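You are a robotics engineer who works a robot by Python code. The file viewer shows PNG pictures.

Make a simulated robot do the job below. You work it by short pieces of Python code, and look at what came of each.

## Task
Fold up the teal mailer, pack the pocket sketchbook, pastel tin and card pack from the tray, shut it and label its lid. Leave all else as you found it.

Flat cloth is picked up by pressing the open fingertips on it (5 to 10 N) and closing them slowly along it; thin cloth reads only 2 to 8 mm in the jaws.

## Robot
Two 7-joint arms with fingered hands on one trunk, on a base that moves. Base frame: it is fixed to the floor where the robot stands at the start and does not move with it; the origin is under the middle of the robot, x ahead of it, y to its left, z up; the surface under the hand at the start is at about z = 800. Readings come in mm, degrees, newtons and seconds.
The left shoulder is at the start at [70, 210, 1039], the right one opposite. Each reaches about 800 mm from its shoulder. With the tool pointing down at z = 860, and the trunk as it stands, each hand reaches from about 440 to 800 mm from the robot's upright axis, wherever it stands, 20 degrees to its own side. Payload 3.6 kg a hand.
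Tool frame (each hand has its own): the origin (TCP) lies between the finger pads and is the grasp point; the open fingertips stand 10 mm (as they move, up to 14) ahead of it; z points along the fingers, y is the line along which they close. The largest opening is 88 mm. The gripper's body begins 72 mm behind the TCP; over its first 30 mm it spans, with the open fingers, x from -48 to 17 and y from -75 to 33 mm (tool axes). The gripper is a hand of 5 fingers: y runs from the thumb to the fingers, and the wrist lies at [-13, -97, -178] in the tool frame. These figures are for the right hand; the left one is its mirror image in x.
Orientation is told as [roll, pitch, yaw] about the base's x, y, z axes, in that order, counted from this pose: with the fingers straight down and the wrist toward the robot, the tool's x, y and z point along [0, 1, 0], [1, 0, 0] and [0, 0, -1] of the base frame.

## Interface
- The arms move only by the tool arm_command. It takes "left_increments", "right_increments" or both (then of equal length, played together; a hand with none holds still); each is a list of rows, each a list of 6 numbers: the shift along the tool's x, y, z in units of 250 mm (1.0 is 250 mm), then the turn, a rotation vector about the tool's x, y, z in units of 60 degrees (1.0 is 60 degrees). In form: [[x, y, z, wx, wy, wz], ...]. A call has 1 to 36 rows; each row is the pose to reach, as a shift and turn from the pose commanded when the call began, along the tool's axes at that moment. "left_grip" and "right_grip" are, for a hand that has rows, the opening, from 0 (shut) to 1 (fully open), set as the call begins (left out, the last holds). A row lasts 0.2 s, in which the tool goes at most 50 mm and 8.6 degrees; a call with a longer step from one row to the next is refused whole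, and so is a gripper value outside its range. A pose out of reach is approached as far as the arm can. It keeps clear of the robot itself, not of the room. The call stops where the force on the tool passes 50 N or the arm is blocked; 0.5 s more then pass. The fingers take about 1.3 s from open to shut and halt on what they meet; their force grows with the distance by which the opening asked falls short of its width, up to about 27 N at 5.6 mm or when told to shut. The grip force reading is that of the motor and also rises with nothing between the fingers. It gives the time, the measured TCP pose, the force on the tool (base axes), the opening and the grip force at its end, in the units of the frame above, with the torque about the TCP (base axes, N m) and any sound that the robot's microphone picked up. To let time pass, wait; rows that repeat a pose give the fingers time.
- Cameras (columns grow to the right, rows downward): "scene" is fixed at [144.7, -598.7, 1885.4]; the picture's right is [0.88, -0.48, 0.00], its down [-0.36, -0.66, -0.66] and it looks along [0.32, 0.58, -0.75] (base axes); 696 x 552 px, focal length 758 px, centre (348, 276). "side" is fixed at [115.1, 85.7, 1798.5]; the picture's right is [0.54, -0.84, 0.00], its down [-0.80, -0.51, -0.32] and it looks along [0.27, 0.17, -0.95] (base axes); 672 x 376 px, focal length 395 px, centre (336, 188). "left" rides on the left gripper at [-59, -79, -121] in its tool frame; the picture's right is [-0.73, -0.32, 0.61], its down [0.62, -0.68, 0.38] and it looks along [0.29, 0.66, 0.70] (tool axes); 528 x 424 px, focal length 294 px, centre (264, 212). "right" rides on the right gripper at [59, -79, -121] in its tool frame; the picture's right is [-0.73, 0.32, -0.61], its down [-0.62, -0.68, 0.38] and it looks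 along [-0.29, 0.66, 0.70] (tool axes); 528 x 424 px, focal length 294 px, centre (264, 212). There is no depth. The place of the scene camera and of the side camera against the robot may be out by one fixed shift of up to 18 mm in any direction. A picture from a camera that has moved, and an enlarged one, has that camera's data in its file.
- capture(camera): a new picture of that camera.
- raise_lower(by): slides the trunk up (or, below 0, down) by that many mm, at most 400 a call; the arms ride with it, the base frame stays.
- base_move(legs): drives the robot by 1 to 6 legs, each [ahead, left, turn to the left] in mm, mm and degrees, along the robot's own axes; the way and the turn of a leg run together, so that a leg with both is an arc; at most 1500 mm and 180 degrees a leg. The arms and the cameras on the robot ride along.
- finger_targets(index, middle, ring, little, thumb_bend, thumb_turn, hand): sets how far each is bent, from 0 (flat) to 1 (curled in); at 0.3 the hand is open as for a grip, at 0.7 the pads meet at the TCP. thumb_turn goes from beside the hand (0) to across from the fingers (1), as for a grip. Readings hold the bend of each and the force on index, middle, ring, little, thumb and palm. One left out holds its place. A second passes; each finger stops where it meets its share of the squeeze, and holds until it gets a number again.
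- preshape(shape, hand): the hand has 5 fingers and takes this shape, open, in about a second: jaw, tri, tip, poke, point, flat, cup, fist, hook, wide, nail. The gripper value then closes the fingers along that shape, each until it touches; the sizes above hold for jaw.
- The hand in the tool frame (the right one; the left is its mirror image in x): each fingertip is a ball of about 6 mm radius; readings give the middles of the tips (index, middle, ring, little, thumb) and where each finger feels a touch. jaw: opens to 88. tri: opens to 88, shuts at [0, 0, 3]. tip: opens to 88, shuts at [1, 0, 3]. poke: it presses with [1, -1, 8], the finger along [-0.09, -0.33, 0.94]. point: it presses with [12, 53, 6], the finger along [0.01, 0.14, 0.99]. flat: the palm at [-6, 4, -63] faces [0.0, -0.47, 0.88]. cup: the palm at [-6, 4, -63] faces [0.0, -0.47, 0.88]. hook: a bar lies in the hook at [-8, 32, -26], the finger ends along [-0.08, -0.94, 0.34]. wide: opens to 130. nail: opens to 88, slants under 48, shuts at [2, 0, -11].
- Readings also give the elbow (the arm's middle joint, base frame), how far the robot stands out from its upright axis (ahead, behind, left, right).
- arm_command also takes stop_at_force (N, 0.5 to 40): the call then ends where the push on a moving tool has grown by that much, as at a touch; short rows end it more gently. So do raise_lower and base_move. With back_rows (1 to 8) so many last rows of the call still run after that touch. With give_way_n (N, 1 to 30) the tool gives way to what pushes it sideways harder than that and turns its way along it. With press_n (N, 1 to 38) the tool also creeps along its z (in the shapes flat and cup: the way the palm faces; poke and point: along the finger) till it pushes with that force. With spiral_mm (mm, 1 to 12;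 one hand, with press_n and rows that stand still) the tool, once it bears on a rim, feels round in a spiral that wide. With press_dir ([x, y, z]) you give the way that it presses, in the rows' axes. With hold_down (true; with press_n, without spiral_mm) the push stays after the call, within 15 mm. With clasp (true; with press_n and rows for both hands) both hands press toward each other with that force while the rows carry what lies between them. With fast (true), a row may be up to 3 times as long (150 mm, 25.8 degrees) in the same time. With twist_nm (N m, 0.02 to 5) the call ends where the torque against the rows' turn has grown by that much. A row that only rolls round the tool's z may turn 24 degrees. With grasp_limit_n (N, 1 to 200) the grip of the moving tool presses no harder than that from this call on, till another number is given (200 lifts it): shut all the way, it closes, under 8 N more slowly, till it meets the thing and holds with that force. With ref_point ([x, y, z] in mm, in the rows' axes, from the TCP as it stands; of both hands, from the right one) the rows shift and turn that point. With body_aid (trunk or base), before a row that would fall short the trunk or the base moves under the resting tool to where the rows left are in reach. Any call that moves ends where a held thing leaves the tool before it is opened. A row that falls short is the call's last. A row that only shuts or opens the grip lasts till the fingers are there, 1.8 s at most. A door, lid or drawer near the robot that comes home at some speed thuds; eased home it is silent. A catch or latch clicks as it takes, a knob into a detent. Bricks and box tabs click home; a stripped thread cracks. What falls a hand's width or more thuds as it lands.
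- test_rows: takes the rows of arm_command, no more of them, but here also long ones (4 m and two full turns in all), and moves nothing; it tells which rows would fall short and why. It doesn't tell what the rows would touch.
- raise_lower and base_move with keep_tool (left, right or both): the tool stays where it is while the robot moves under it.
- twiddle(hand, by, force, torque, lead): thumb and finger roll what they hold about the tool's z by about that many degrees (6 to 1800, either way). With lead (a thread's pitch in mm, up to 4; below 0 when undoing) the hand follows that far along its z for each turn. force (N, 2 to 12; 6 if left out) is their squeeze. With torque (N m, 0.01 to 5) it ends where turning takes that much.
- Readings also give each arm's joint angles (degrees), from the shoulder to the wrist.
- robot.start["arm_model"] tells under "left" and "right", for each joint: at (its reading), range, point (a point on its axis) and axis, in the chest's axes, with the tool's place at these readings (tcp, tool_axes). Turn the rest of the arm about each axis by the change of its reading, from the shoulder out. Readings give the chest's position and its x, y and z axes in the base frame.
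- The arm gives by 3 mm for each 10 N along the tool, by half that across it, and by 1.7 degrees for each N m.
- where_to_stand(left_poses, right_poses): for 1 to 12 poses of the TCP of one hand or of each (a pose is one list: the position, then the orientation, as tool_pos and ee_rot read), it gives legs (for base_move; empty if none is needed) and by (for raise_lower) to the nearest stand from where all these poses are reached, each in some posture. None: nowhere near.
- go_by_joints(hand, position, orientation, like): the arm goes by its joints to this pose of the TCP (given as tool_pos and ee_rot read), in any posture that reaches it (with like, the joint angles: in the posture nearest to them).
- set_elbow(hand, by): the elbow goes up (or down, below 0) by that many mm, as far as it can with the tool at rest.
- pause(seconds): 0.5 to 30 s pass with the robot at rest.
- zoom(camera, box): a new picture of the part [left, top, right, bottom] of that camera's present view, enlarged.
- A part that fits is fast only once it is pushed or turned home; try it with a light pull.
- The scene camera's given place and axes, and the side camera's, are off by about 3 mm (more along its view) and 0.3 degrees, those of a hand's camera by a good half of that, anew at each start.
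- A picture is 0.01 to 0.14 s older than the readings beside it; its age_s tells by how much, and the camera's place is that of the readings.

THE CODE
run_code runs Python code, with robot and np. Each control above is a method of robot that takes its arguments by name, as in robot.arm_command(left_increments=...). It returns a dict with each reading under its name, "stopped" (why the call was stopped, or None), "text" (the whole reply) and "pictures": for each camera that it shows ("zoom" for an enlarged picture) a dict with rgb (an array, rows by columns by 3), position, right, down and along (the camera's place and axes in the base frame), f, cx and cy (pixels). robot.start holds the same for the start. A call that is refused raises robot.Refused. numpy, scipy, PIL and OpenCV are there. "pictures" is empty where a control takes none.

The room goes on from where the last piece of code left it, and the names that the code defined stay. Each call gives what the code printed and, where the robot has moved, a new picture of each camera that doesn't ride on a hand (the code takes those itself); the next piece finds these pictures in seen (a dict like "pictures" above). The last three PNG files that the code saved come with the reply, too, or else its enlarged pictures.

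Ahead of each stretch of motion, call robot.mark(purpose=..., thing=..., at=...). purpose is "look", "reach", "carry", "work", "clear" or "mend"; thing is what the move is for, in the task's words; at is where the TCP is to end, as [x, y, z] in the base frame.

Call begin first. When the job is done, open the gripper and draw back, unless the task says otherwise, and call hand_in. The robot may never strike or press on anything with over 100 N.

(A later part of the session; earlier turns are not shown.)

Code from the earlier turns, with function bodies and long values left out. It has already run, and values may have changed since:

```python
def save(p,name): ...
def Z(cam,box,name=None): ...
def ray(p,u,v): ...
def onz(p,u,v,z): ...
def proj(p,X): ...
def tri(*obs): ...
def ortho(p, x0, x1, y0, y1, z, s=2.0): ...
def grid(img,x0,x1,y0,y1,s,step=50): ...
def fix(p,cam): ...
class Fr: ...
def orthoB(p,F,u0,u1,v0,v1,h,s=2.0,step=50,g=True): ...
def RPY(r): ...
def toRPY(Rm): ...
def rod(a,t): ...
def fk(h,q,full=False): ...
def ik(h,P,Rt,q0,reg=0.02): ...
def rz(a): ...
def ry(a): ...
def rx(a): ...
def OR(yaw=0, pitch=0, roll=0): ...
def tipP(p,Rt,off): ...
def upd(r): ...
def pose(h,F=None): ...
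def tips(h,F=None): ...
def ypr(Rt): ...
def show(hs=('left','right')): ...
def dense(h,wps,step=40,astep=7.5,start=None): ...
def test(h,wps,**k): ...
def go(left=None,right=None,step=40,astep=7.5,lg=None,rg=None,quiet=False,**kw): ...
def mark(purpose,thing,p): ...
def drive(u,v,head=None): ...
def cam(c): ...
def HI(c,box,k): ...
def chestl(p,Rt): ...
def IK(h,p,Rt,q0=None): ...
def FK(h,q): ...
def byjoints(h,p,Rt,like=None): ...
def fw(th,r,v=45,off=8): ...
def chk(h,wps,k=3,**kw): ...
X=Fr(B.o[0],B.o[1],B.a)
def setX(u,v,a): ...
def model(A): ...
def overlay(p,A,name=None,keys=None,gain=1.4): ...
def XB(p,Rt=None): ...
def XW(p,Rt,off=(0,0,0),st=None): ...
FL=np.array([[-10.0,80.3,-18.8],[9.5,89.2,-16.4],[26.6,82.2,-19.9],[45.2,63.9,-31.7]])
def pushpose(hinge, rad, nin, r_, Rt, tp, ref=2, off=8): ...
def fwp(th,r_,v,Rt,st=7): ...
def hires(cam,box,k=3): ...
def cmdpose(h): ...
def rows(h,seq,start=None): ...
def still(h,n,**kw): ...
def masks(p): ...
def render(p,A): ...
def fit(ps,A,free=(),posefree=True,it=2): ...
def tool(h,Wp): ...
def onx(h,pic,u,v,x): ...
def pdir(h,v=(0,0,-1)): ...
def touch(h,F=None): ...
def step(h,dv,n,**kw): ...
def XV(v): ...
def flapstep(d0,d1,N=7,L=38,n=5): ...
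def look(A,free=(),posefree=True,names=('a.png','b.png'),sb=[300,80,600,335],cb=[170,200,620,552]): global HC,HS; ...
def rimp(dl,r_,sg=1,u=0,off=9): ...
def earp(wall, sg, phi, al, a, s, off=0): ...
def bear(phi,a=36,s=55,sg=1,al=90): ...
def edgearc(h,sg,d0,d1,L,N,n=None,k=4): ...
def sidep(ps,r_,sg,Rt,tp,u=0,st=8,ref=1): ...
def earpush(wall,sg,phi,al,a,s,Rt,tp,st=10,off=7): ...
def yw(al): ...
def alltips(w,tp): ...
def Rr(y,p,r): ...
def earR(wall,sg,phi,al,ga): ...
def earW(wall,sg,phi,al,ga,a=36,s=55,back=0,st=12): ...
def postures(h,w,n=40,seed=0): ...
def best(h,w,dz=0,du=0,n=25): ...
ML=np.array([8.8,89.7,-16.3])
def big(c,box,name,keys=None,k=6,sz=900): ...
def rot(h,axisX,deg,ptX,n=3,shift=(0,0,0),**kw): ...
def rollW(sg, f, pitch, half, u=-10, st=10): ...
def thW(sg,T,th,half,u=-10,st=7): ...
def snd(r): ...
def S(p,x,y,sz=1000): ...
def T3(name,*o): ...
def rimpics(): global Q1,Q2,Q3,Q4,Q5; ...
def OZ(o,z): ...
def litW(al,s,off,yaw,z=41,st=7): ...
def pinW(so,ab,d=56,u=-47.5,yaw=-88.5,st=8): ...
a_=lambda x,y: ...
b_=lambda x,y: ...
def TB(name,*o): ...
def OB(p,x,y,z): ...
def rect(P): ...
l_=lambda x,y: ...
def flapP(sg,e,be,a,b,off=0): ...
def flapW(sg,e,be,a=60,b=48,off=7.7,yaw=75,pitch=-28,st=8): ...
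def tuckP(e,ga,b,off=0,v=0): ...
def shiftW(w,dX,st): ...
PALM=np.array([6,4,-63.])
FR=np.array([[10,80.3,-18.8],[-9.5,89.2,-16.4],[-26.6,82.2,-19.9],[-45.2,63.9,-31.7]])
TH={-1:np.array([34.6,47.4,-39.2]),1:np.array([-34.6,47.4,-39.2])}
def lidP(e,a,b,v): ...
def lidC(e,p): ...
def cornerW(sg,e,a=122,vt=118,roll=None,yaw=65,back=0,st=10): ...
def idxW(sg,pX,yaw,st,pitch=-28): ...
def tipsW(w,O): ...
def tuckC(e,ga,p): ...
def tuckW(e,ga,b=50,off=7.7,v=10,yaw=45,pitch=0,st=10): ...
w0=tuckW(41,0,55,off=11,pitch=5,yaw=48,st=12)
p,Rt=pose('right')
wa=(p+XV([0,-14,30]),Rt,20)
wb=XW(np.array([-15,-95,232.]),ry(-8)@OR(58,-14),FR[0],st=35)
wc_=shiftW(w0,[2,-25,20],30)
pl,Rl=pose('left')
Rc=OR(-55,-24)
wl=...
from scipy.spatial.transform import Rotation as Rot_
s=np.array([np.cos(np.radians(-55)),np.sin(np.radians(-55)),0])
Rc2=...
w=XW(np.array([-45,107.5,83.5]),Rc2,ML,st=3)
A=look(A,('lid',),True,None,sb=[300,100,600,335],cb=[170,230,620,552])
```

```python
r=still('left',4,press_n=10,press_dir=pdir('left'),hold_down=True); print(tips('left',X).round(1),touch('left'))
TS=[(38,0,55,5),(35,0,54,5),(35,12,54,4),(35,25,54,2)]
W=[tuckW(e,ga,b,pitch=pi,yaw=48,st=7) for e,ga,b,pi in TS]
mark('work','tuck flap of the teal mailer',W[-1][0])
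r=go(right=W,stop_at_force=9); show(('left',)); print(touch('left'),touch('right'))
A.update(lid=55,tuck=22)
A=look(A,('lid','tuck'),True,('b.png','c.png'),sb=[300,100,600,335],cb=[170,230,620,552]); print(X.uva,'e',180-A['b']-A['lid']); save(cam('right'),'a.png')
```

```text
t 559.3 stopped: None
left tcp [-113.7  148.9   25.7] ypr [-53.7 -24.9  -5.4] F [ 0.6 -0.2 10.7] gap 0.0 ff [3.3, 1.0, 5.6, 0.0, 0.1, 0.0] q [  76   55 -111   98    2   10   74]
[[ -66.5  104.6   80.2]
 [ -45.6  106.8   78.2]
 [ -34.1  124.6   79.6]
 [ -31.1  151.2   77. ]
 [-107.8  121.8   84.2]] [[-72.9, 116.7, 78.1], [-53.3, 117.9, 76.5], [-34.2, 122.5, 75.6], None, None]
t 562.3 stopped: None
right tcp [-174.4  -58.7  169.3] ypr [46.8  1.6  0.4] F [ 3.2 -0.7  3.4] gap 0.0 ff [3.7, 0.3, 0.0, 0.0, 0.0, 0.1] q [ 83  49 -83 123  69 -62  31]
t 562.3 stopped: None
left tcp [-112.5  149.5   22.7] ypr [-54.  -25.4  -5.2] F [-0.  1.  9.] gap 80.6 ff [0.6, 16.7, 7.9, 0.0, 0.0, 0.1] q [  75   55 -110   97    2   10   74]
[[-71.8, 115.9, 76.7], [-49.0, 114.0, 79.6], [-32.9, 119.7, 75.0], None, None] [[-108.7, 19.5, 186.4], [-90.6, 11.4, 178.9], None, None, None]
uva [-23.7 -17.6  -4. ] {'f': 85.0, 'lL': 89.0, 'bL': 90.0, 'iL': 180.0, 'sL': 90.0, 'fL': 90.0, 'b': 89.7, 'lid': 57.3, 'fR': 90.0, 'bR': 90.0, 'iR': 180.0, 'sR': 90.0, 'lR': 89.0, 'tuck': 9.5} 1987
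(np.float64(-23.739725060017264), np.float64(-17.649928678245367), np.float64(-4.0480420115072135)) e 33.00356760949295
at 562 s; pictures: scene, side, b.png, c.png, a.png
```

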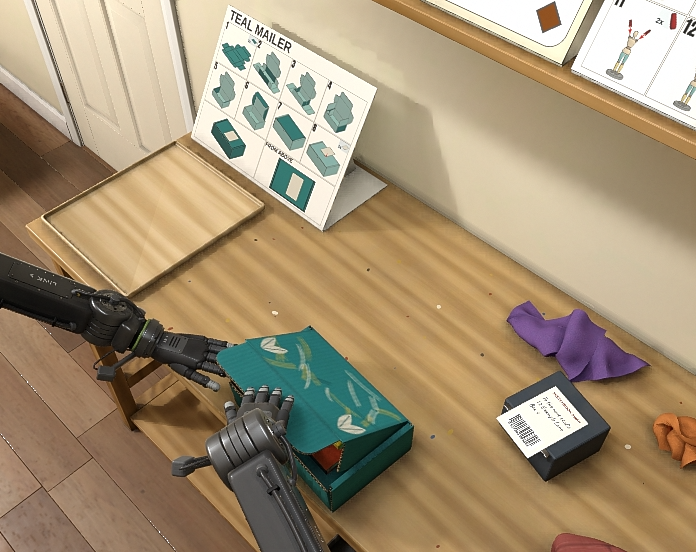

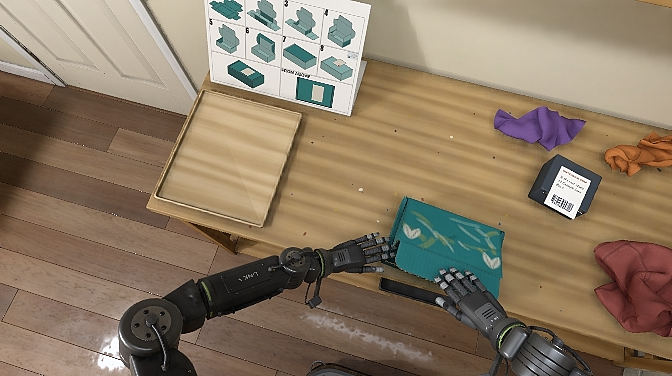

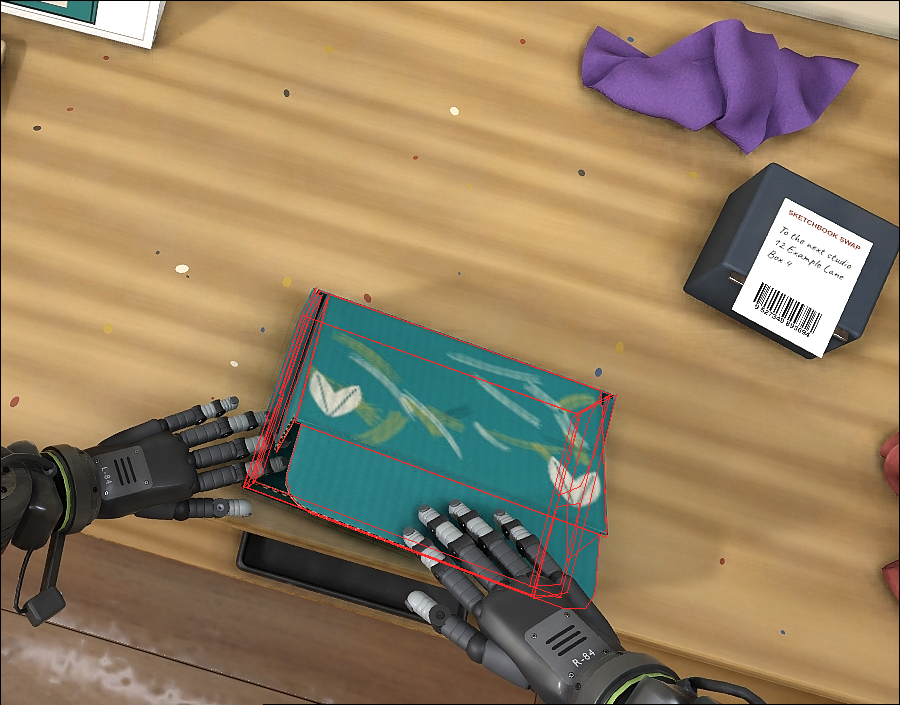

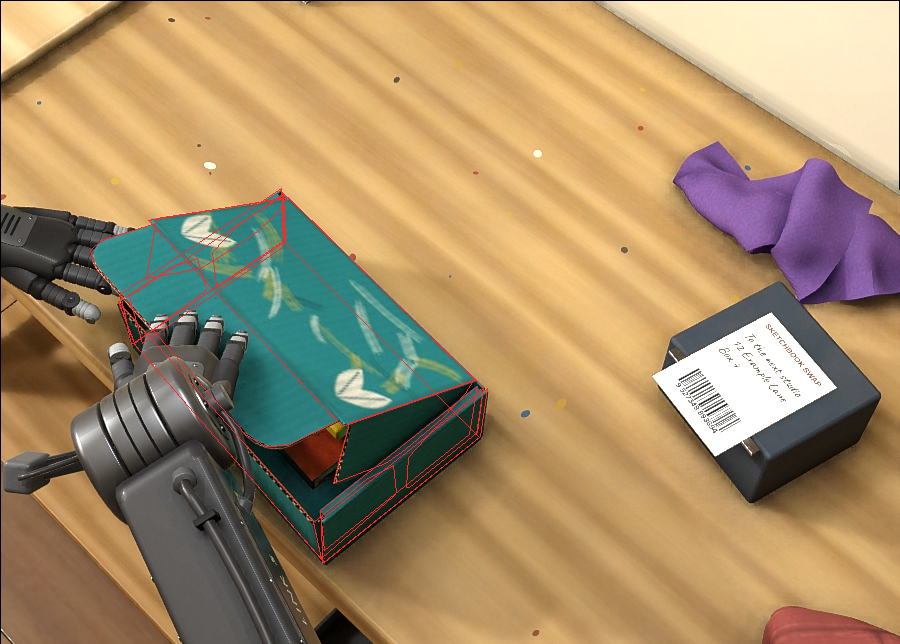

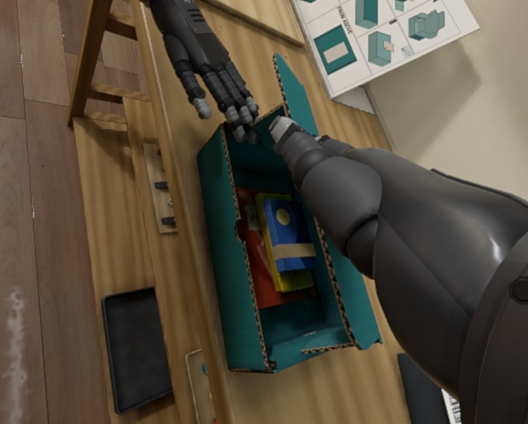

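```python
print(tips('right',X).round(1).tolist()); print([tuckC(33,9.5,t).round().tolist() for t in tips('right',X)])
print(tips('left',X).round(1).tolist())
TS=[(33,25,40,1),(33,40,41,0),(33,55,43,-2),(33,70,45,-4)]
W=[tuckW(e,ga,b,pitch=pi,yaw=50,v=20,off=6,st=7) for e,ga,b,pi in TS]
for w,t in zip(W,TS): T=tipsW(w,FR); print(T[:2].round(1).tolist(),[tuckC(t[0],t[1],x).round().tolist() for x in T])
```

```text
[[-102.1, 17.6, 189.2], [-84.3, 12.0, 183.7], [-73.3, -5.6, 186.7], [-71.2, -31.2, 197.3], [-142.2, 7.9, 208.1]]
[[57.0, 6.0, 18.0], [38.0, 8.0, 12.0], [29.0, 15.0, -6.0], [32.0, 26.0, -31.0], [101.0, 7.0, 8.0]]
[[-65.7, 106.9, 77.7], [-47.4, 110.5, 75.7], [-34.6, 129.1, 74.8], [-32.5, 155.2, 74.6], [-107.7, 122.2, 81.4]]
[[-102.4, 25.7, 174.3], [-81.8, 20.0, 171.8]] [[51.0, 6.0, 26.0], [31.0, 6.0, 20.0], [23.0, 11.0, 4.0], [22.0, 23.0, -22.0]]
[[-114.4, 25.7, 164.6], [-93.8, 20.0, 162.2]] [[61.0, 11.0, 26.0], [41.0, 6.0, 20.0], [32.0, 8.0, 4.0], [28.0, 20.0, -22.0]]
[[-119.3, 25.7, 151.3], [-98.6, 20.0, 149.2]] [[66.0, 16.0, 26.0], [47.0, 6.0, 20.0], [38.0, 6.0, 4.0], [32.0, 16.0, -23.0]]
[[-119.5, 25.6, 138.9], [-98.7, 20.0, 137.1]] [[67.0, 23.0, 26.0], [52.0, 9.0, 20.0], [43.0, 6.0, 3.0], [35.0, 13.0, -23.0]]
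at 562 s; pictures: none, as the robot has not moved
```

```python
def aboutC(h,c,deg,sh,st=10,base=None):
    p,Rt=base or pose(h,X); Rr=ry(-deg); return XB(c+Rr@(p-c)+np.array(sh,float),Rr@Rt)+(st,)
c=tuckP(33,0,0); print(c)
W=[aboutC('right',c,d,[s_,0,0]) for d,s_ in ((12,3),(24,6),(36,8))]
for w,ga in zip(W,(21.5,33.5,45.5)): T=tipsW(w,np.vstack([FR,TH[-1],[59,-79,-121],[-13,-97,-178]])); print(T[[0,1,4,5,6]].round().tolist(),[tuckC(33,ga,x).round().tolist() for x in T[:4]])
chk('right',W,k=1,astep=6); test('right',W)
```

```text
[-52.25194388   0.         161.23600898]
[[-105.0, 17.0, 175.0], [-84.0, 12.0, 176.0], [-148.0, 8.0, 187.0], [-260.0, -73.0, 251.0], [-228.0, -132.0, 316.0]] [[54.0, 3.0, 17.0], [34.0, 8.0, 12.0], [28.0, 15.0, -4.0], [30.0, 28.0, -30.0]]
[[-104.0, 17.0, 163.0], [-84.0, 12.0, 169.0], [-148.0, 8.0, 166.0], [-271.0, -73.0, 205.0], [-253.0, -132.0, 276.0]] [[51.0, 2.0, 17.0], [31.0, 8.0, 12.0], [24.0, 14.0, -4.0], [26.0, 27.0, -30.0]]
[[-101.0, 17.0, 151.0], [-82.0, 12.0, 161.0], [-145.0, 8.0, 145.0], [-274.0, -73.0, 157.0], [-270.0, -132.0, 230.0]] [[50.0, 0.0, 17.0], [29.0, 6.0, 12.0], [23.0, 13.0, -4.0], [25.0, 25.0, -30.0]]
[-173.  -59.  163.] [ 83.  50. -86. 125.  63. -60.  33.] 0.0
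[-172.  -59.  156.] [ 83.  50. -88. 127.  56. -58.  36.] 0.0
[-171.  -59.  149.] [ 81.  51. -90. 129.  49. -57.  39.] 0.0
[-168.  -59.  143.] [ 80.  51. -91. 130.  41. -57.  41.] 0.0
[-166.  -59.  136.] [ 78.  51. -92. 131.  34. -57.  43.] 0.0
[-163.  -59.  130.] [ 75.  51. -92. 132.  26. -57.  45.] 0.0
[-160.  -60.  124.] [ 73.  51. -93. 132.  18. -57.  47.] 0.0
[-157.  -60.  118.] [ 69.  51. -93. 132.  10. -58.  48.] 0.0
[-153.  -60.  112.] [ 66.  51. -93. 132.   2. -58.  49.] 0.0
right 9 every row is in reach
right fingertips at the last pose, as now bent (base frame): [[303.0, -38.0, 953.0], [322.0, -40.0, 958.0], [331.0, -55.0, 968.0], [333.0, -82.0, 978.0], [262.0, -57.0, 944.0]]
at 562 s; pictures: scene, side
```

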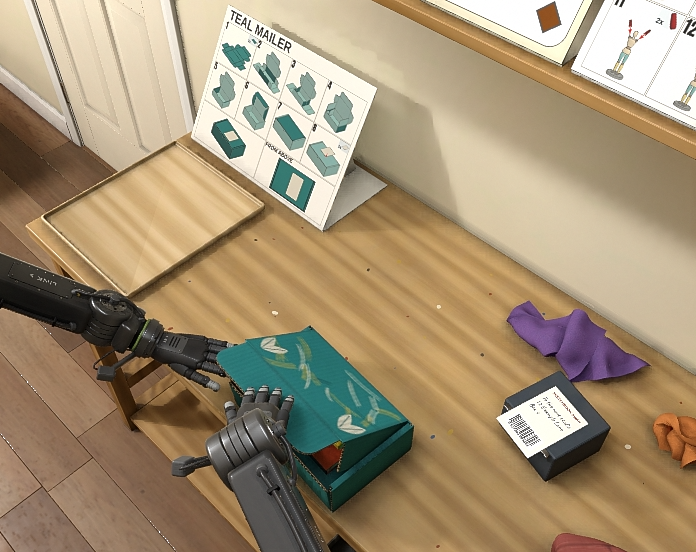

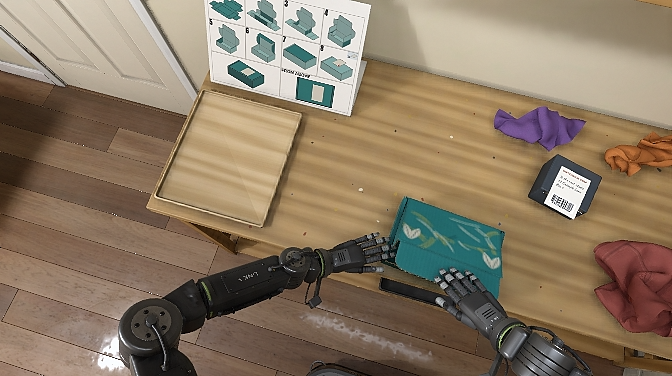

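```python
mark('work','tuck flap of the teal mailer',W[-1][0])
r=go(right=W,astep=4,stop_at_force=8); show(('left',)); print(touch('left'),touch('right'))
A.update(lid=57,tuck=45)
A=look(A,('lid','tuck'),True,('b.png','c.png'),sb=[300,100,600,335],cb=[170,230,620,552]); print(X.uva,'e',180-A['b']-A['lid']); save(cam('right'),'a.png')
print(tips('right',X).round(1).tolist()); print(tips('left',X).round(1).tolist())
```

```text
t 565.5 stopped: None
right tcp [-157.3  -60.6  114.1] ypr [ 52.7 -20.8 -29. ] F [-2.6  1.   3.5] gap 80.6 ff [4.8, 0.0, 0.1, 0.1, 0.1, 0.0] q [ 63  52 -90 133   2 -57  47]
t 565.5 stopped: None
left tcp [-113.1  149.5   22.8] ypr [-54.  -25.4  -5.1] F [ 0.4  1.  10.3] gap 0.0 ff [0.1, 12.2, 10.3, 0.1, 0.0, 0.1] q [  74   55 -110   97    2   10   73]
[None, [-48.4, 115.3, 77.3], [-33.5, 124.3, 74.5], None, None] [[-105.6, 16.5, 151.7], None, None, None, None]
uva [-23.3 -17.3  -4. ] {'f': 85.0, 'lL': 89.0, 'bL': 90.0, 'iL': 180.0, 'sL': 90.0, 'fL': 90.0, 'b': 89.7, 'lid': 56.4, 'fR': 90.0, 'bR': 90.0, 'iR': 180.0, 'sR': 90.0, 'lR': 89.0, 'tuck': 48.7} 1663
(np.float64(-23.304778201387478), np.float64(-17.33176201192668), np.float64(-3.958172039452977)) e 33.96327268826416
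[[-106.4, 17.3, 156.3], [-88.1, 11.0, 162.8], [-82.0, -6.0, 172.3], [-86.3, -31.7, 182.0], [-150.3, 6.7, 148.6]]
[[-66.5, 106.6, 77.8], [-45.9, 110.4, 75.5], [-35.3, 127.8, 72.6], [-33.2, 154.8, 74.8], [-108.5, 121.8, 81.4]]
at 566 s; pictures: scene, side, b.png, c.png, a.png
```

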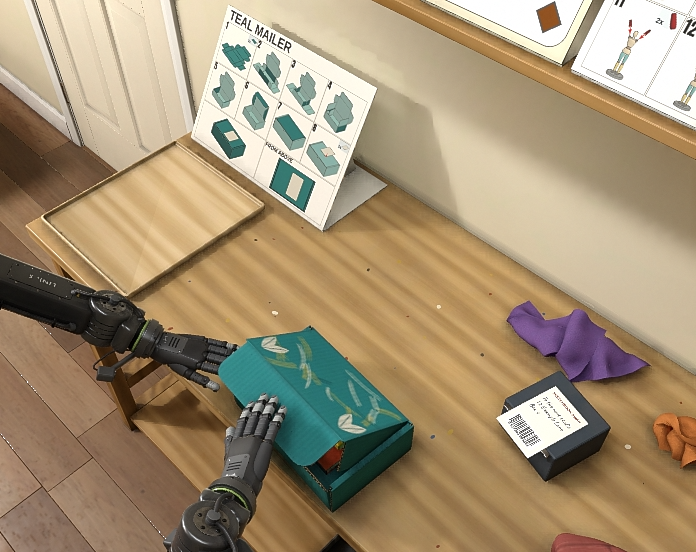

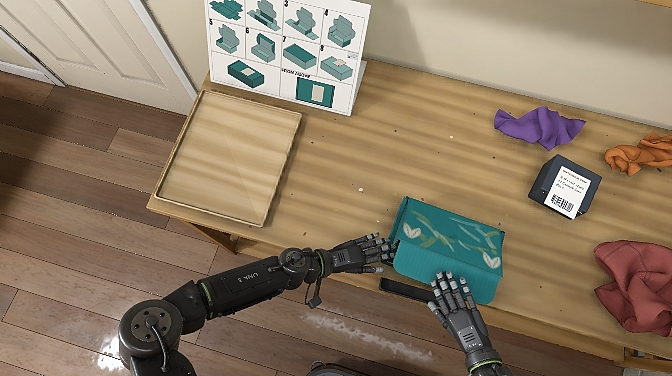

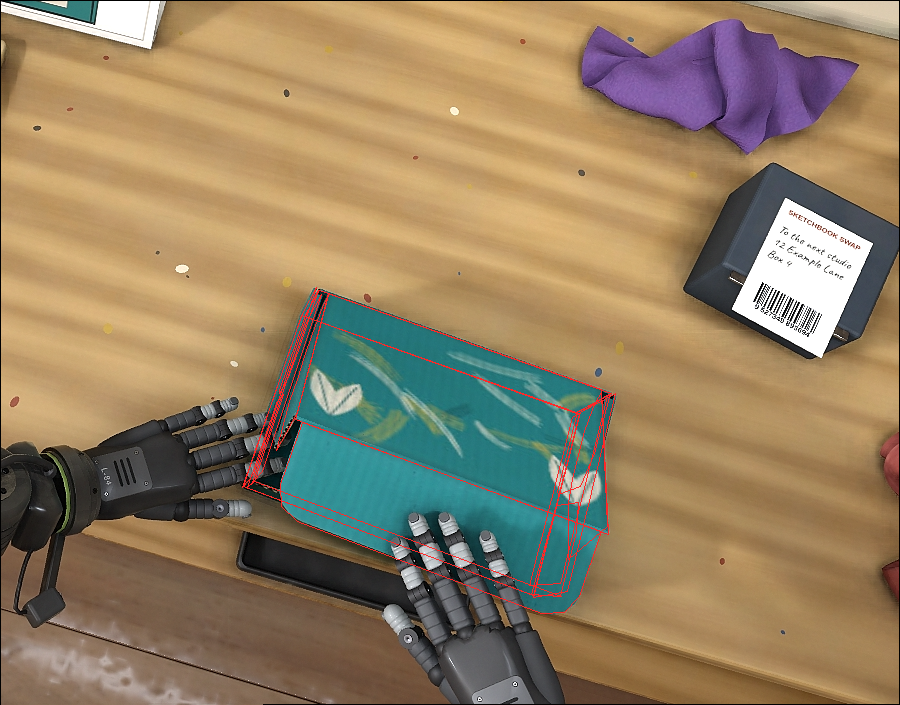

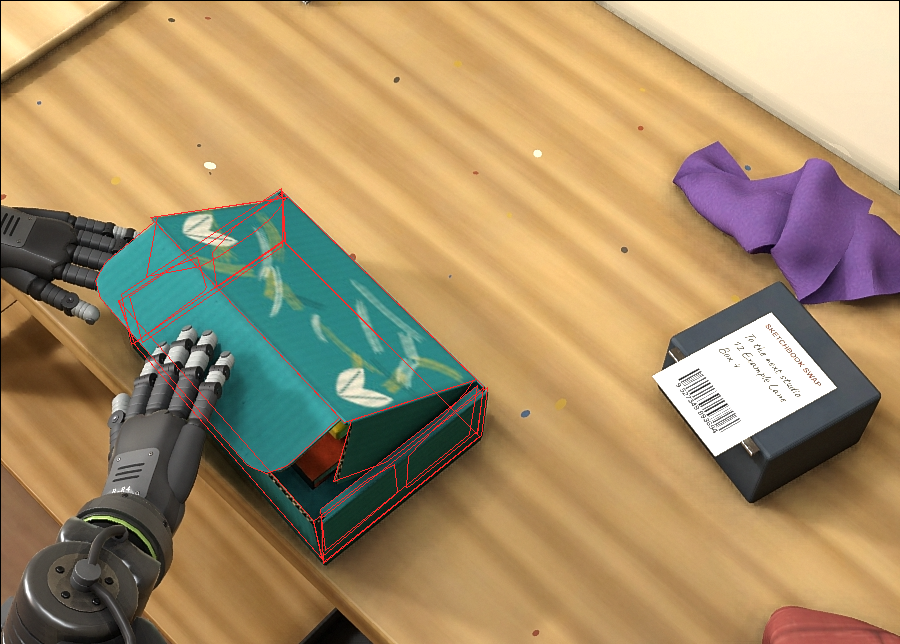

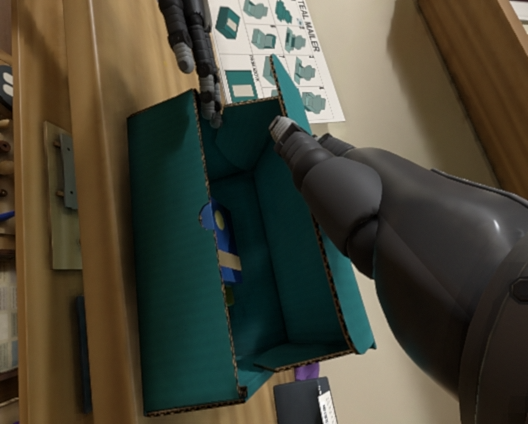

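```python
RT=pose('right',X)[1]
def tuckW2(e,ga,b,Rt,off=6.5,v=12,st=8):
    p0=tuckP(e,ga,b,0,v); f=np.radians(e-ga); no=np.array([np.sin(f),0,np.cos(f)])
    o=FR@Rt.T; d=-(o@no); wt=np.exp((d-d.max())/3); wt/=wt.sum(); p=p0-wt@o; p[1]=v-o[1,1]; pen=(-((p+o-p0)@no)).max()
    return XB(p+(pen+off)*no,Rt)+(st,)
TS=[(34,60,52,2),(34,72,50,3),(34,84,47,4),(34,95,45,5),(34,104,44,5.5)]
W=[tuckW2(e,ga,b,RT,off) for e,ga,b,off in TS]
for w,t in zip(W,TS): T=tipsW(w,np.vstack([FR,TH[-1]])); print(T[[0,1,4]].round().tolist(),[tuckC(t[0],t[1],x).round().tolist() for x in T[:4]])
chk('right',W+[tuckW2(20,100,36,RT)],k=2)
mark('work','tuck flap of the teal mailer',W[-1][0])
r=go(right=W,stop_at_force=8); show(('left',)); print(touch('left'),touch('right'))
A.update(lid=56,tuck=100)
A=look(A,('lid','tuck'),True,('b.png','c.png'),sb=[300,100,600,335],cb=[170,230,620,552]); print(X.uva,'e',180-A['b']-A['lid']); save(cam('left'),'a.png')
print(tips('right',X).round(1).tolist()); print(tips('left',X).round(1).tolist())
```

```text
[[-108.0, 17.0, 138.0], [-89.0, 12.0, 148.0], [-152.0, 7.0, 132.0]] [[62.0, 2.0, 17.0], [41.0, 3.0, 12.0], [33.0, 8.0, -4.0], [32.0, 20.0, -30.0]]
[[-109.0, 17.0, 126.0], [-90.0, 12.0, 136.0], [-153.0, 7.0, 120.0]] [[69.0, 6.0, 17.0], [48.0, 3.0, 12.0], [39.0, 6.0, -4.0], [35.0, 18.0, -30.0]]
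[[-104.0, 17.0, 118.0], [-86.0, 12.0, 128.0], [-149.0, 7.0, 112.0]] [[69.0, 12.0, 17.0], [50.0, 4.0, 12.0], [40.0, 5.0, -4.0], [34.0, 16.0, -30.0]]
[[-98.0, 17.0, 112.0], [-80.0, 12.0, 122.0], [-143.0, 7.0, 106.0]] [[68.0, 17.0, 17.0], [50.0, 6.0, 12.0], [41.0, 5.0, -4.0], [33.0, 14.0, -30.0]]
[[-94.0, 17.0, 108.0], [-75.0, 12.0, 118.0], [-138.0, 7.0, 102.0]] [[67.0, 21.0, 17.0], [51.0, 8.0, 12.0], [41.0, 5.0, -4.0], [32.0, 14.0, -30.0]]
[-158.  -60.  106.] [ 62.  51. -90. 132.   1. -56.  47.] 0.0
[-159.  -60.   93.] [ 59.  51. -90. 130.  -2. -55.  47.] 0.0
[-157.  -60.   83.] [ 58.  50. -90. 129.  -3. -54.  48.] 0.0
[-152.  -60.   76.] [ 57.  50. -89. 127.  -4. -53.  48.] 0.0
[-144.  -61.   69.] [ 56.  49. -89. 125.  -4. -51.  47.] 0.0
[-149.  -61.   57.] [ 54.  49. -89. 124.  -7. -51.  48.] 0.0
[-153.  -60.   45.] [ 52.  49. -89. 123. -10. -50.  49.] 0.0
t 568.3 stopped: None
right tcp [-144.2  -61.9   67.9] ypr [ 52.5 -21.  -29.3] F [-3.  -0.1  4.5] gap 0.0 ff [0.0, 2.7, 1.6, 0.1, 0.0, 0.1] q [ 59  50 -92 126  -6 -52  50]
t 568.3 stopped: None
left tcp [-112.7  149.5   23.1] ypr [-54.  -25.4  -5.1] F [-0.5  1.1 10. ] gap 80.6 ff [0.0, 15.3, 11.5, 0.0, 0.1, 0.0] q [  75   55 -110   97    2   10   74]
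[None, [-47.9, 115.9, 78.3], [-35.6, 124.2, 75.2], None, None] [None, [-71.5, 11.5, 112.5], [-65.7, -5.6, 125.7], None, None]
uva [-23.2 -17.1  -4. ] {'f': 85.0, 'lL': 89.0, 'bL': 90.0, 'iL': 180.0, 'sL': 90.0, 'fL': 90.0, 'b': 89.7, 'lid': 57.3, 'fR': 90.0, 'bR': 90.0, 'iR': 180.0, 'sR': 90.0, 'lR': 89.0, 'tuck': 98.8} 2067
(np.float64(-23.188436777599122), np.float64(-17.072386027721034), np.float64(-4.028213252727799)) e 33.04290153682531
[[-94.3, 16.3, 108.9], [-75.8, 10.6, 113.5], [-70.1, -4.7, 126.7], [-73.6, -32.6, 136.0], [-137.2, 6.0, 102.3]]
[[-64.5, 107.3, 77.7], [-45.5, 110.0, 76.0], [-37.3, 128.5, 73.5], [-33.1, 154.5, 75.1], [-108.3, 121.4, 81.7]]
at 568 s; pictures: scene, side, b.png, c.png, a.png
```

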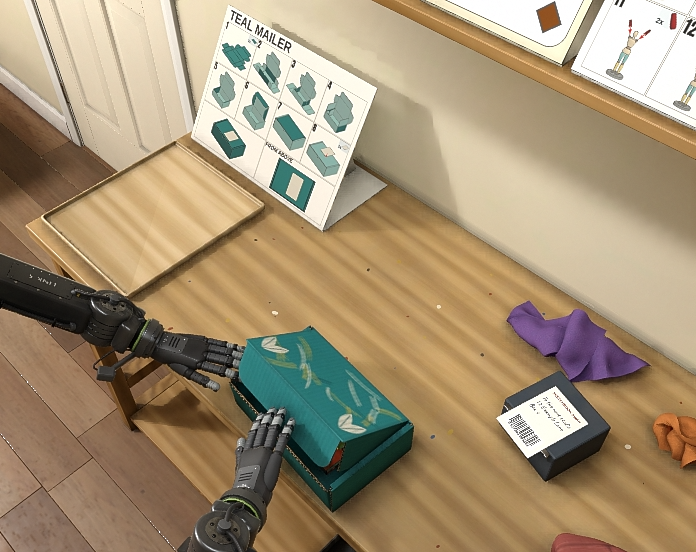

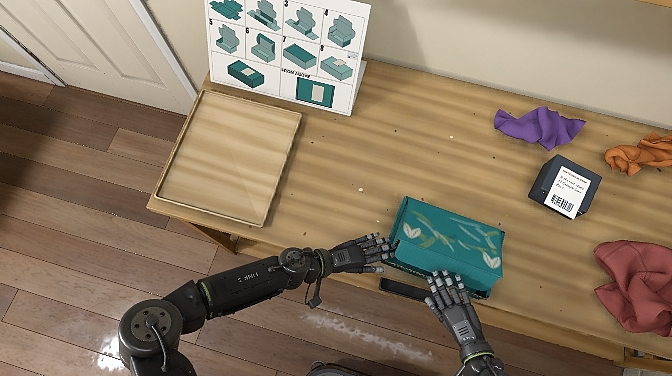

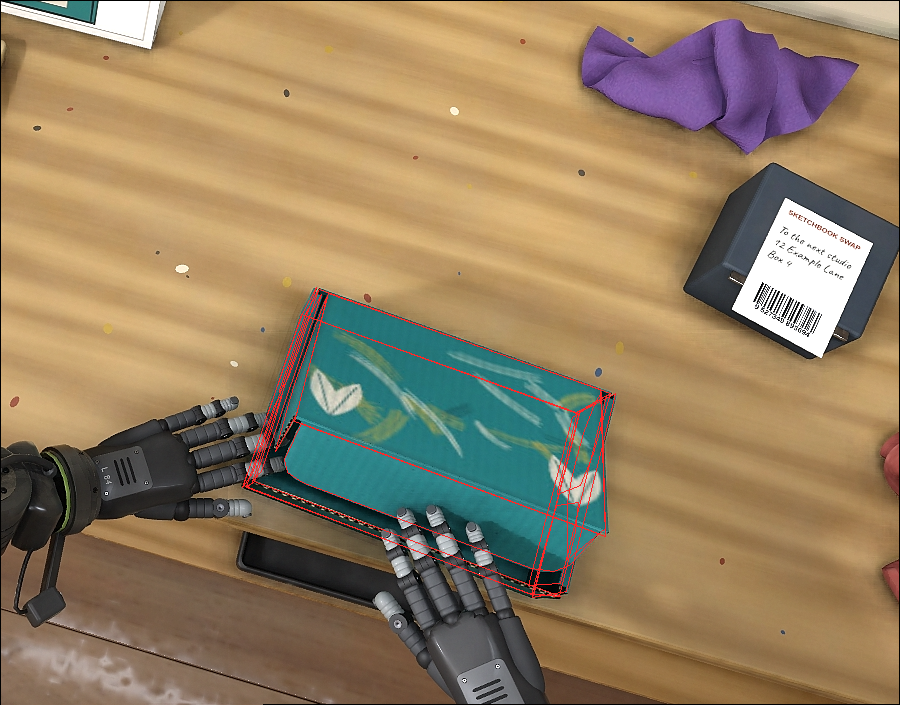

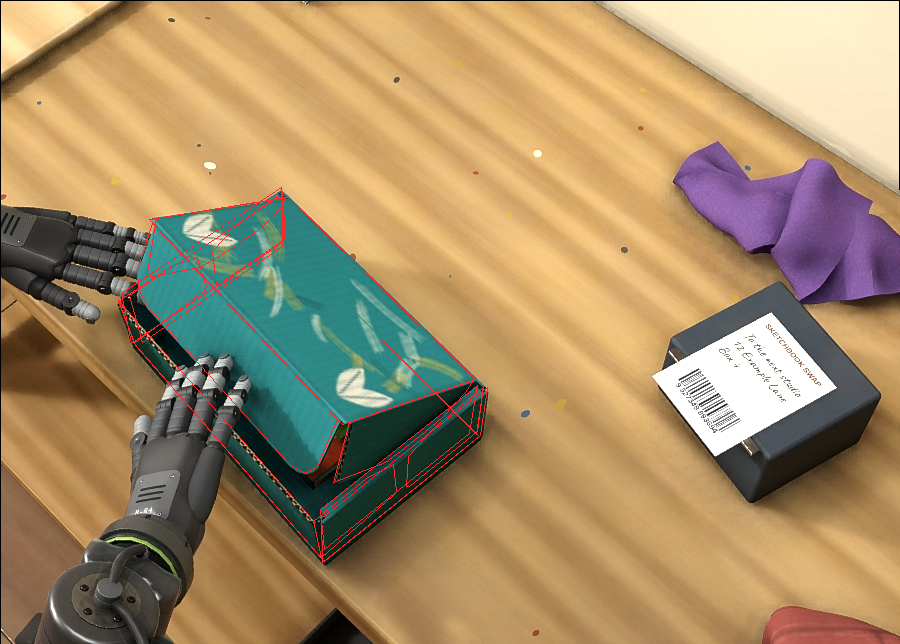

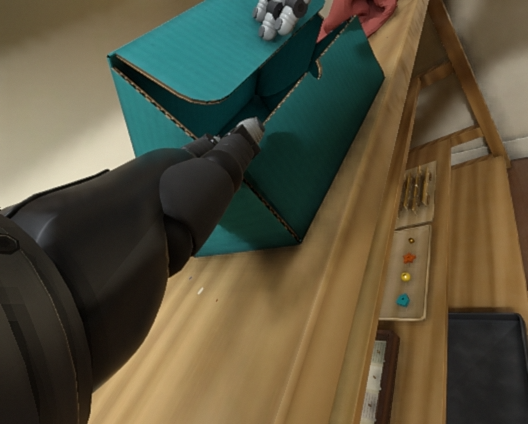

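```python
r=step('right',XV([2.9,0,6.4]),2); show(('left',)); print(touch('left'),touch('right'))
print(tips('right',X).round(1).tolist()); print(tips('left',X).round(1).tolist())
A=look(A,('lid','tuck'),True,('b.png','c.png'),sb=[300,100,600,335],cb=[170,230,620,552]); print(X.uva,'e',180-A['b']-A['lid'])
```

```text
t 569.4 stopped: None
right tcp [-141.6  -62.2   73.7] ypr [ 52.7 -20.3 -29.3] F [-3.7  0.5 -0.1] gap 0.0 ff [0.0, 2.2, 2.0, 0.0, 0.1, 0.1] q [ 60  50 -92 126  -4 -52  49]
t 569.4 stopped: None
left tcp [-113.3  149.8   24.7] ypr [-54.  -25.4  -5.1] F [ 0.7 -1.3 10.5] gap 80.6 ff [0.0, 11.0, 10.5, 0.0, 0.1, 0.1] q [  75   55 -110   97    2   10   74]
[None, [-46.7, 115.3, 80.7], [-37.0, 123.9, 73.7], None, None] [None, [-68.9, 9.1, 116.5], [-63.4, -6.0, 127.4], None, None]
[[-91.7, 16.7, 113.8], [-73.3, 9.2, 117.7], [-67.3, -7.1, 128.2], [-70.6, -31.9, 141.3], [-134.6, 6.1, 107.6]]
[[-65.1, 107.5, 79.3], [-46.2, 110.2, 77.6], [-37.5, 127.9, 72.9], [-33.8, 154.8, 76.7], [-109.0, 121.7, 83.3]]
uva [-22.3 -17.5  -3.7] {'f': 85.0, 'lL': 89.0, 'bL': 90.0, 'iL': 180.0, 'sL': 90.0, 'fL': 90.0, 'b': 89.7, 'lid': 56.8, 'fR': 90.0, 'bR': 90.0, 'iR': 180.0, 'sR': 90.0, 'lR': 89.0, 'tuck': 102.8} 2079
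(np.float64(-22.264299909657016), np.float64(-17.465334554143393), np.float64(-3.67740991327653)) e 33.55258665958898
at 569 s; pictures: scene, side, b.png, c.png
```

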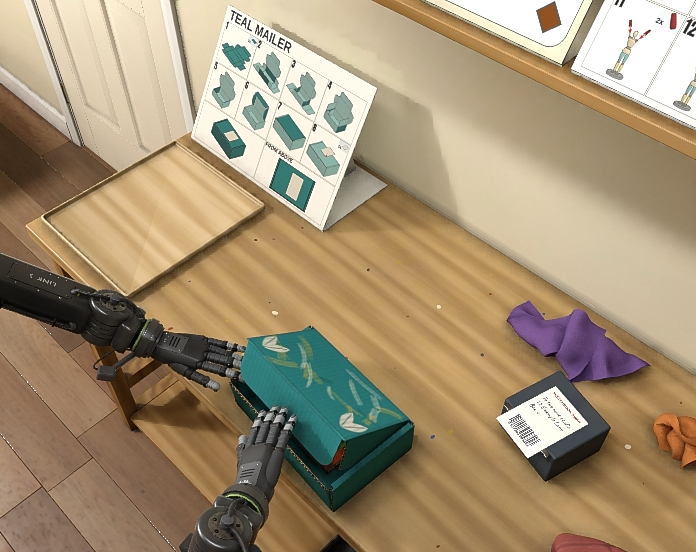

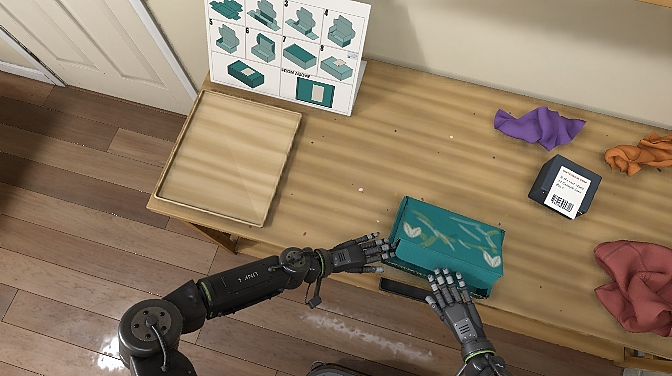

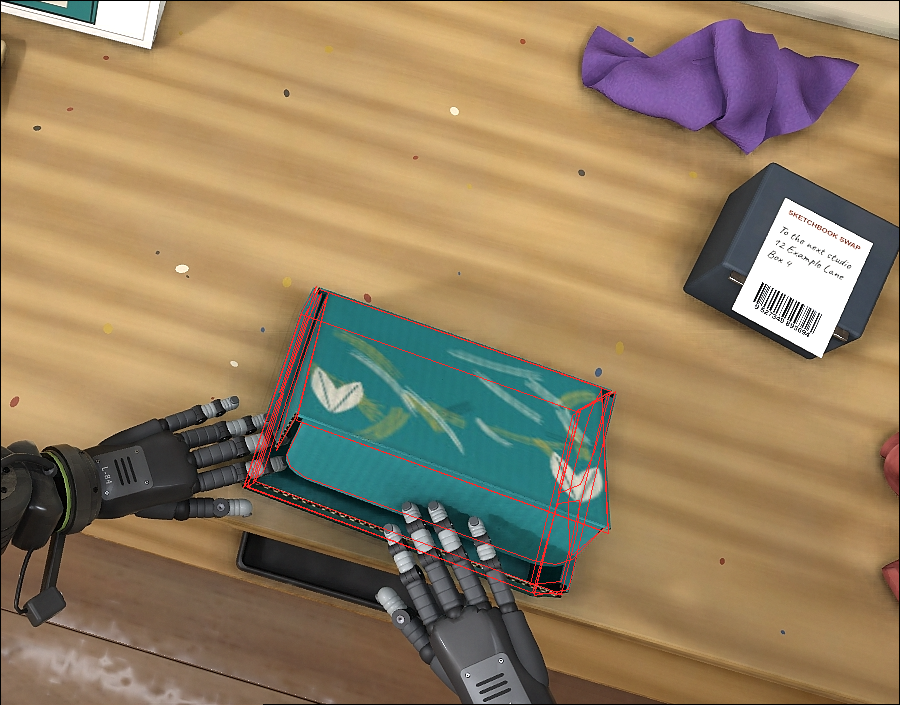

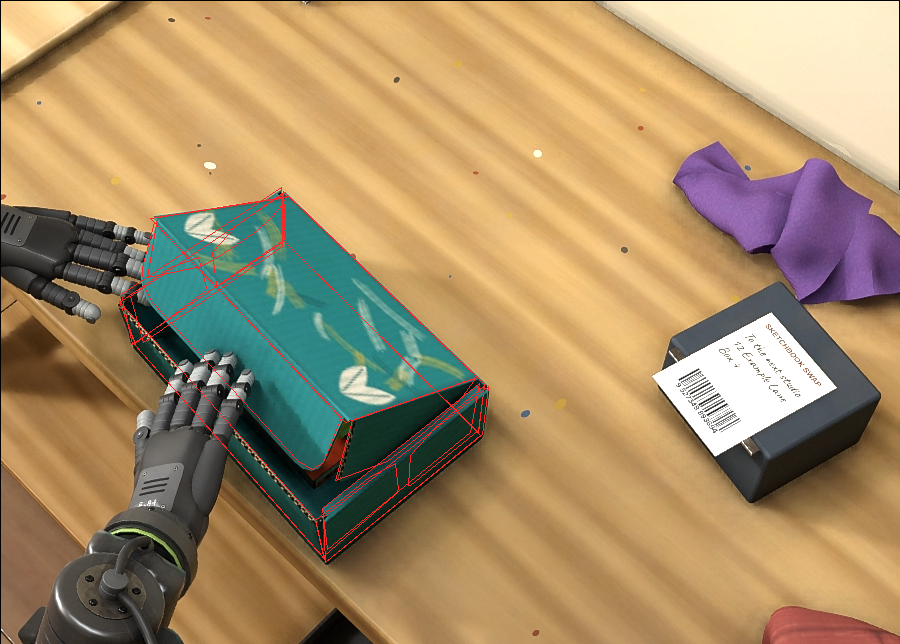

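```python
def lidW(sg,e,a,v,off=7.5,yaw=70,pitch=-20,k=1.0,st=10):
    Rt=ry(k*e)@OR(-sg*yaw,pitch); O=(FL if sg>0 else FR); o=O@Rt.T
    er=np.radians(e); no=np.array([np.sin(er),0,np.cos(er)]); p0=lidP(e,a,0,v); p=p0-o[1]; pen=(-((p+o-p0)@no)).max()
    return XB(p+(pen+off)*no,Rt)+(st,)
pl,Rl=pose('left')
wl=[(pl+XV([-5,2,5]),Rl,4),(pl+XV([-15,30,10]),Rl,12), XW(np.array([-30,140,135.]),ry(12)@OR(-62,-22),ML,st=30), lidW(1,34,90,105,off=30,st=30), lidW(1,34,85,55,off=20,st=25), lidW(1,34,85,50,off=9,st=8)]
for w in wl[2:]: print([lidC(34,t).round().astype(int).tolist() for t in tipsW(w,np.vstack([FL,TH[1],PALM,[-59,-79,-121]]))])
chk('left',wl+[lidW(1,0,100,50)],k=2); test('left',wl+[lidW(1,0,100,50)])
```

```text
[[142, 21, 140], [123, 12, 141], [113, 7, 156], [108, 1, 183], [182, 30, 162], [172, 20, 224], [277, 37, 281]]
[[111, -30, 107], [90, -31, 105], [77, -32, 118], [66, -37, 144], [148, -38, 134], [126, -45, 194], [221, -72, 264]]
[[106, -20, 57], [85, -21, 55], [72, -22, 68], [61, -27, 94], [143, -28, 84], [121, -35, 144], [216, -62, 214]]
[[106, -9, 52], [85, -10, 50], [72, -11, 63], [61, -16, 89], [143, -17, 79], [121, -24, 139], [216, -51, 209]]
[-116.  151.   27.] [  75.   55. -110.   98.    1.   10.   75.] 0.0
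[-121.  162.   31.] [  76.   58. -111.   99.   -1.   11.   76.] 0.0
[-126.  181.   35.] [  76.   61. -111.  100.   -3.   13.   77.] 0.0
[-104.  188.   76.] [  93.   55. -122.   92.  -15.   27.   99.] 0.0
[-80. 183. 106.] [  95.   46. -121.   78.  -19.   44.  111.] 0.0
[-56. 168. 124.] [  92.   34. -117.   56.  -17.   65.  118.] 0.0
[-46. 143. 130.] [  89.   25. -116.   42.  -16.   75.  121.] 0.0
[-49. 110. 123.] [  88.   23. -114.   45.  -17.   70.  123.] 0.0
[-56. 105. 114.] [  88.   24. -113.   48.  -19.   68.  124.] 0.0
[-60. 105.  95.] [  87.   30. -111.   59.  -23.   57.  119.] 0.0
[-63. 106.  76.] [  84.   34. -108.   67.  -27.   47.  114.] 0.0
[-67. 106.  57.] [  80.   38. -105.   74.  -31.   39.  108.] 0.0
[-71. 106.  38.] [  75.   41. -102.   79.  -34.   31.  101.] 0.0
left 25 every row is in reach
left fingertips at the last pose, as now bent (base frame): [[356.0, 9.0, 879.0], [376.0, 11.0, 878.0], [387.0, 28.0, 876.0], [393.0, 53.0, 883.0], [315.0, 27.0, 886.0]]
at 569 s; pictures: scene, side
```

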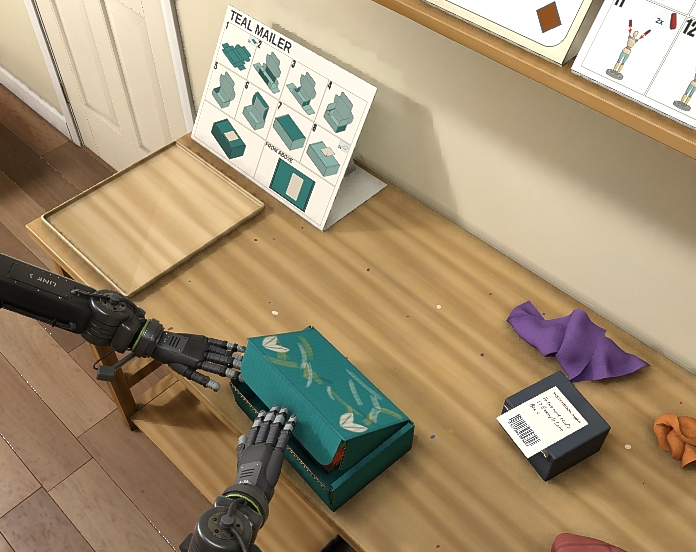

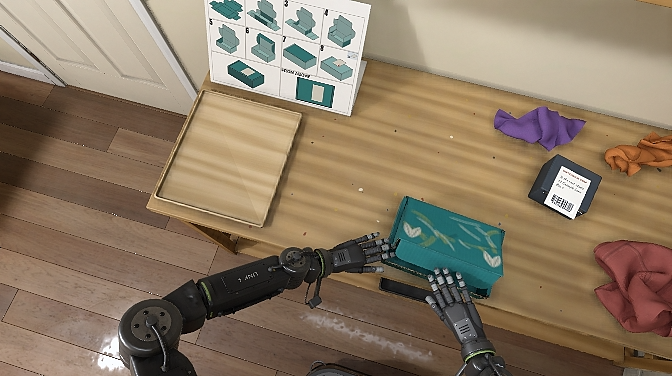

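```python
def lidW(sg,e,a,v,off=7.5,yaw=70,pitch=-14,k=0.55,st=10):
    Rt=ry(k*e)@OR(-sg*yaw,pitch); O=(FL if sg>0 else FR); o=O@Rt.T
    er=np.radians(e); no=np.array([np.sin(er),0,np.cos(er)]); p0=lidP(e,a,0,v); p=p0-o[1]; pen=(-((p+o-p0)@no)).max()
    return XB(p+(pen+off)*no,Rt)+(st,)
wl=[(pl+XV([-5,2,5]),Rl,4),(pl+XV([-15,30,10]),Rl,12), XW(np.array([-30,142,135.]),ry(8)@OR(-62,-20),ML,st=30), lidW(1,34,95,125,off=20,st=30), lidW(1,34,92,70,off=18,st=25), lidW(1,34,92,60,off=9,st=8)]
for w in wl[2:]: print([lidC(34,t).round().astype(int).tolist() for t in tipsW(w,np.vstack([FL,TH[1],PALM,[-59,-79,-121]]))])
chk('left',wl+[lidW(1,0,100,60)],k=2)
```

```text
[[142, 22, 142], [123, 12, 143], [113, 6, 158], [109, -1, 185], [181, 32, 164], [173, 20, 226], [277, 42, 282]]
[[116, -20, 127], [95, -25, 125], [82, -31, 138], [74, -40, 164], [153, -22, 153], [136, -40, 212], [235, -50, 279]]
[[113, -18, 72], [92, -23, 70], [79, -29, 83], [71, -38, 109], [150, -20, 98], [133, -38, 157], [232, -48, 224]]
[[113, -9, 62], [92, -14, 60], [79, -20, 73], [71, -29, 99], [150, -11, 88], [133, -29, 147], [232, -39, 214]]
[-116.  151.   27.] [  75.   55. -110.   98.    1.   10.   75.] 0.0
[-121.  162.   31.] [  76.   58. -111.   99.   -1.   11.   76.] 0.0
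[-126.  181.   35.] [  76.   61. -111.  100.   -3.   13.   77.] 0.0
[-102.  190.   75.] [  93.   55. -123.   93.  -15.   25.   98.] 0.0
[-74. 191. 106.] [  97.   47. -121.   79.  -21.   43.  108.] 0.0
[-42. 184. 127.] [  94.   34. -117.   55.  -22.   64.  112.] 0.0
[-44. 147. 124.] [  93.   31. -115.   58.  -24.   61.  116.] 0.0
[-47. 124. 120.] [  92.   30. -113.   60.  -27.   58.  119.] 0.0
[-53. 119. 107.] [  90.   32. -111.   64.  -30.   53.  119.] 0.0
[-58. 119.  90.] [  88.   35. -110.   70.  -34.   47.  117.] 0.0
[-64. 120.  72.] [  85.   38. -108.   75.  -37.   41.  115.] 0.0
[-69. 120.  55.] [  82.   40. -107.   79.  -40.   35.  112.] 0.0
at 569 s; pictures: none, as the robot has not moved
```

```python
mark('clear','left rim of the teal mailer',wl[1][0])
pr,Rr=pose('right')
r=go(left=[(pl+XV([-3,0,4]),Rl,4),(pl+XV([-9,2,8]),Rl,4),(pl+XV([-16,30,11]),Rl,10)],right=[(pr+XV([0,0,3]),Rr,3)])
print(touch('left'),touch('right')); print(tips('right',X).round(1).tolist()); print(tips('left',X).round(1).tolist())
A=look(A,('lid','tuck'),True,('b.png','c.png'),sb=[300,100,600,335],cb=[170,230,620,552]); print(X.uva,'e',180-A['b']-A['lid'])
```

```text
t 572.5 stopped: None
left tcp [-127.   179.5   34.1] ypr [-53.8 -24.   -5.5] F [1.  0.1 0.4] gap 80.6 ff [0.1, 0.0, 0.0, 0.0, 0.1, 0.0] q [  81   60 -116  101    1   12   76]
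right tcp [-139.2  -62.6   76.5] ypr [ 52.2 -20.4 -29.2] F [-2.2  0.2  2.3] gap 0.0 ff [0.0, 2.4, 0.0, 0.0, 0.0, 0.0] q [ 60  50 -92 126  -3 -53  49]
[] [None, [-66.2, 10.0, 121.8], None, None, None]
[[-89.5, 17.1, 116.8], [-69.7, 10.3, 124.1], [-64.8, -4.9, 133.0], [-69.1, -31.9, 144.2], [-132.6, 7.2, 110.5]]
[[-79.8, 136.2, 87.2], [-61.0, 138.9, 84.6], [-51.9, 156.0, 84.7], [-48.3, 183.4, 84.6], [-123.5, 150.6, 92.3]]
uva [-5.6 -3.2  5.3] {'f': 85.0, 'lL': 89.0, 'bL': 90.0, 'iL': 180.0, 'sL': 90.0, 'fL': 90.0, 'b': 89.7, 'lid': 56.9, 'fR': 90.0, 'bR': 90.0, 'iR': 180.0, 'sR': 90.0, 'lR': 89.0, 'tuck': 87.1} 2221
(np.float64(-5.633465530008852), np.float64(-3.187755244741071), np.float64(5.2667104938922975)) e 33.44879976047872
at 572 s; pictures: scene, side, b.png, c.png
```

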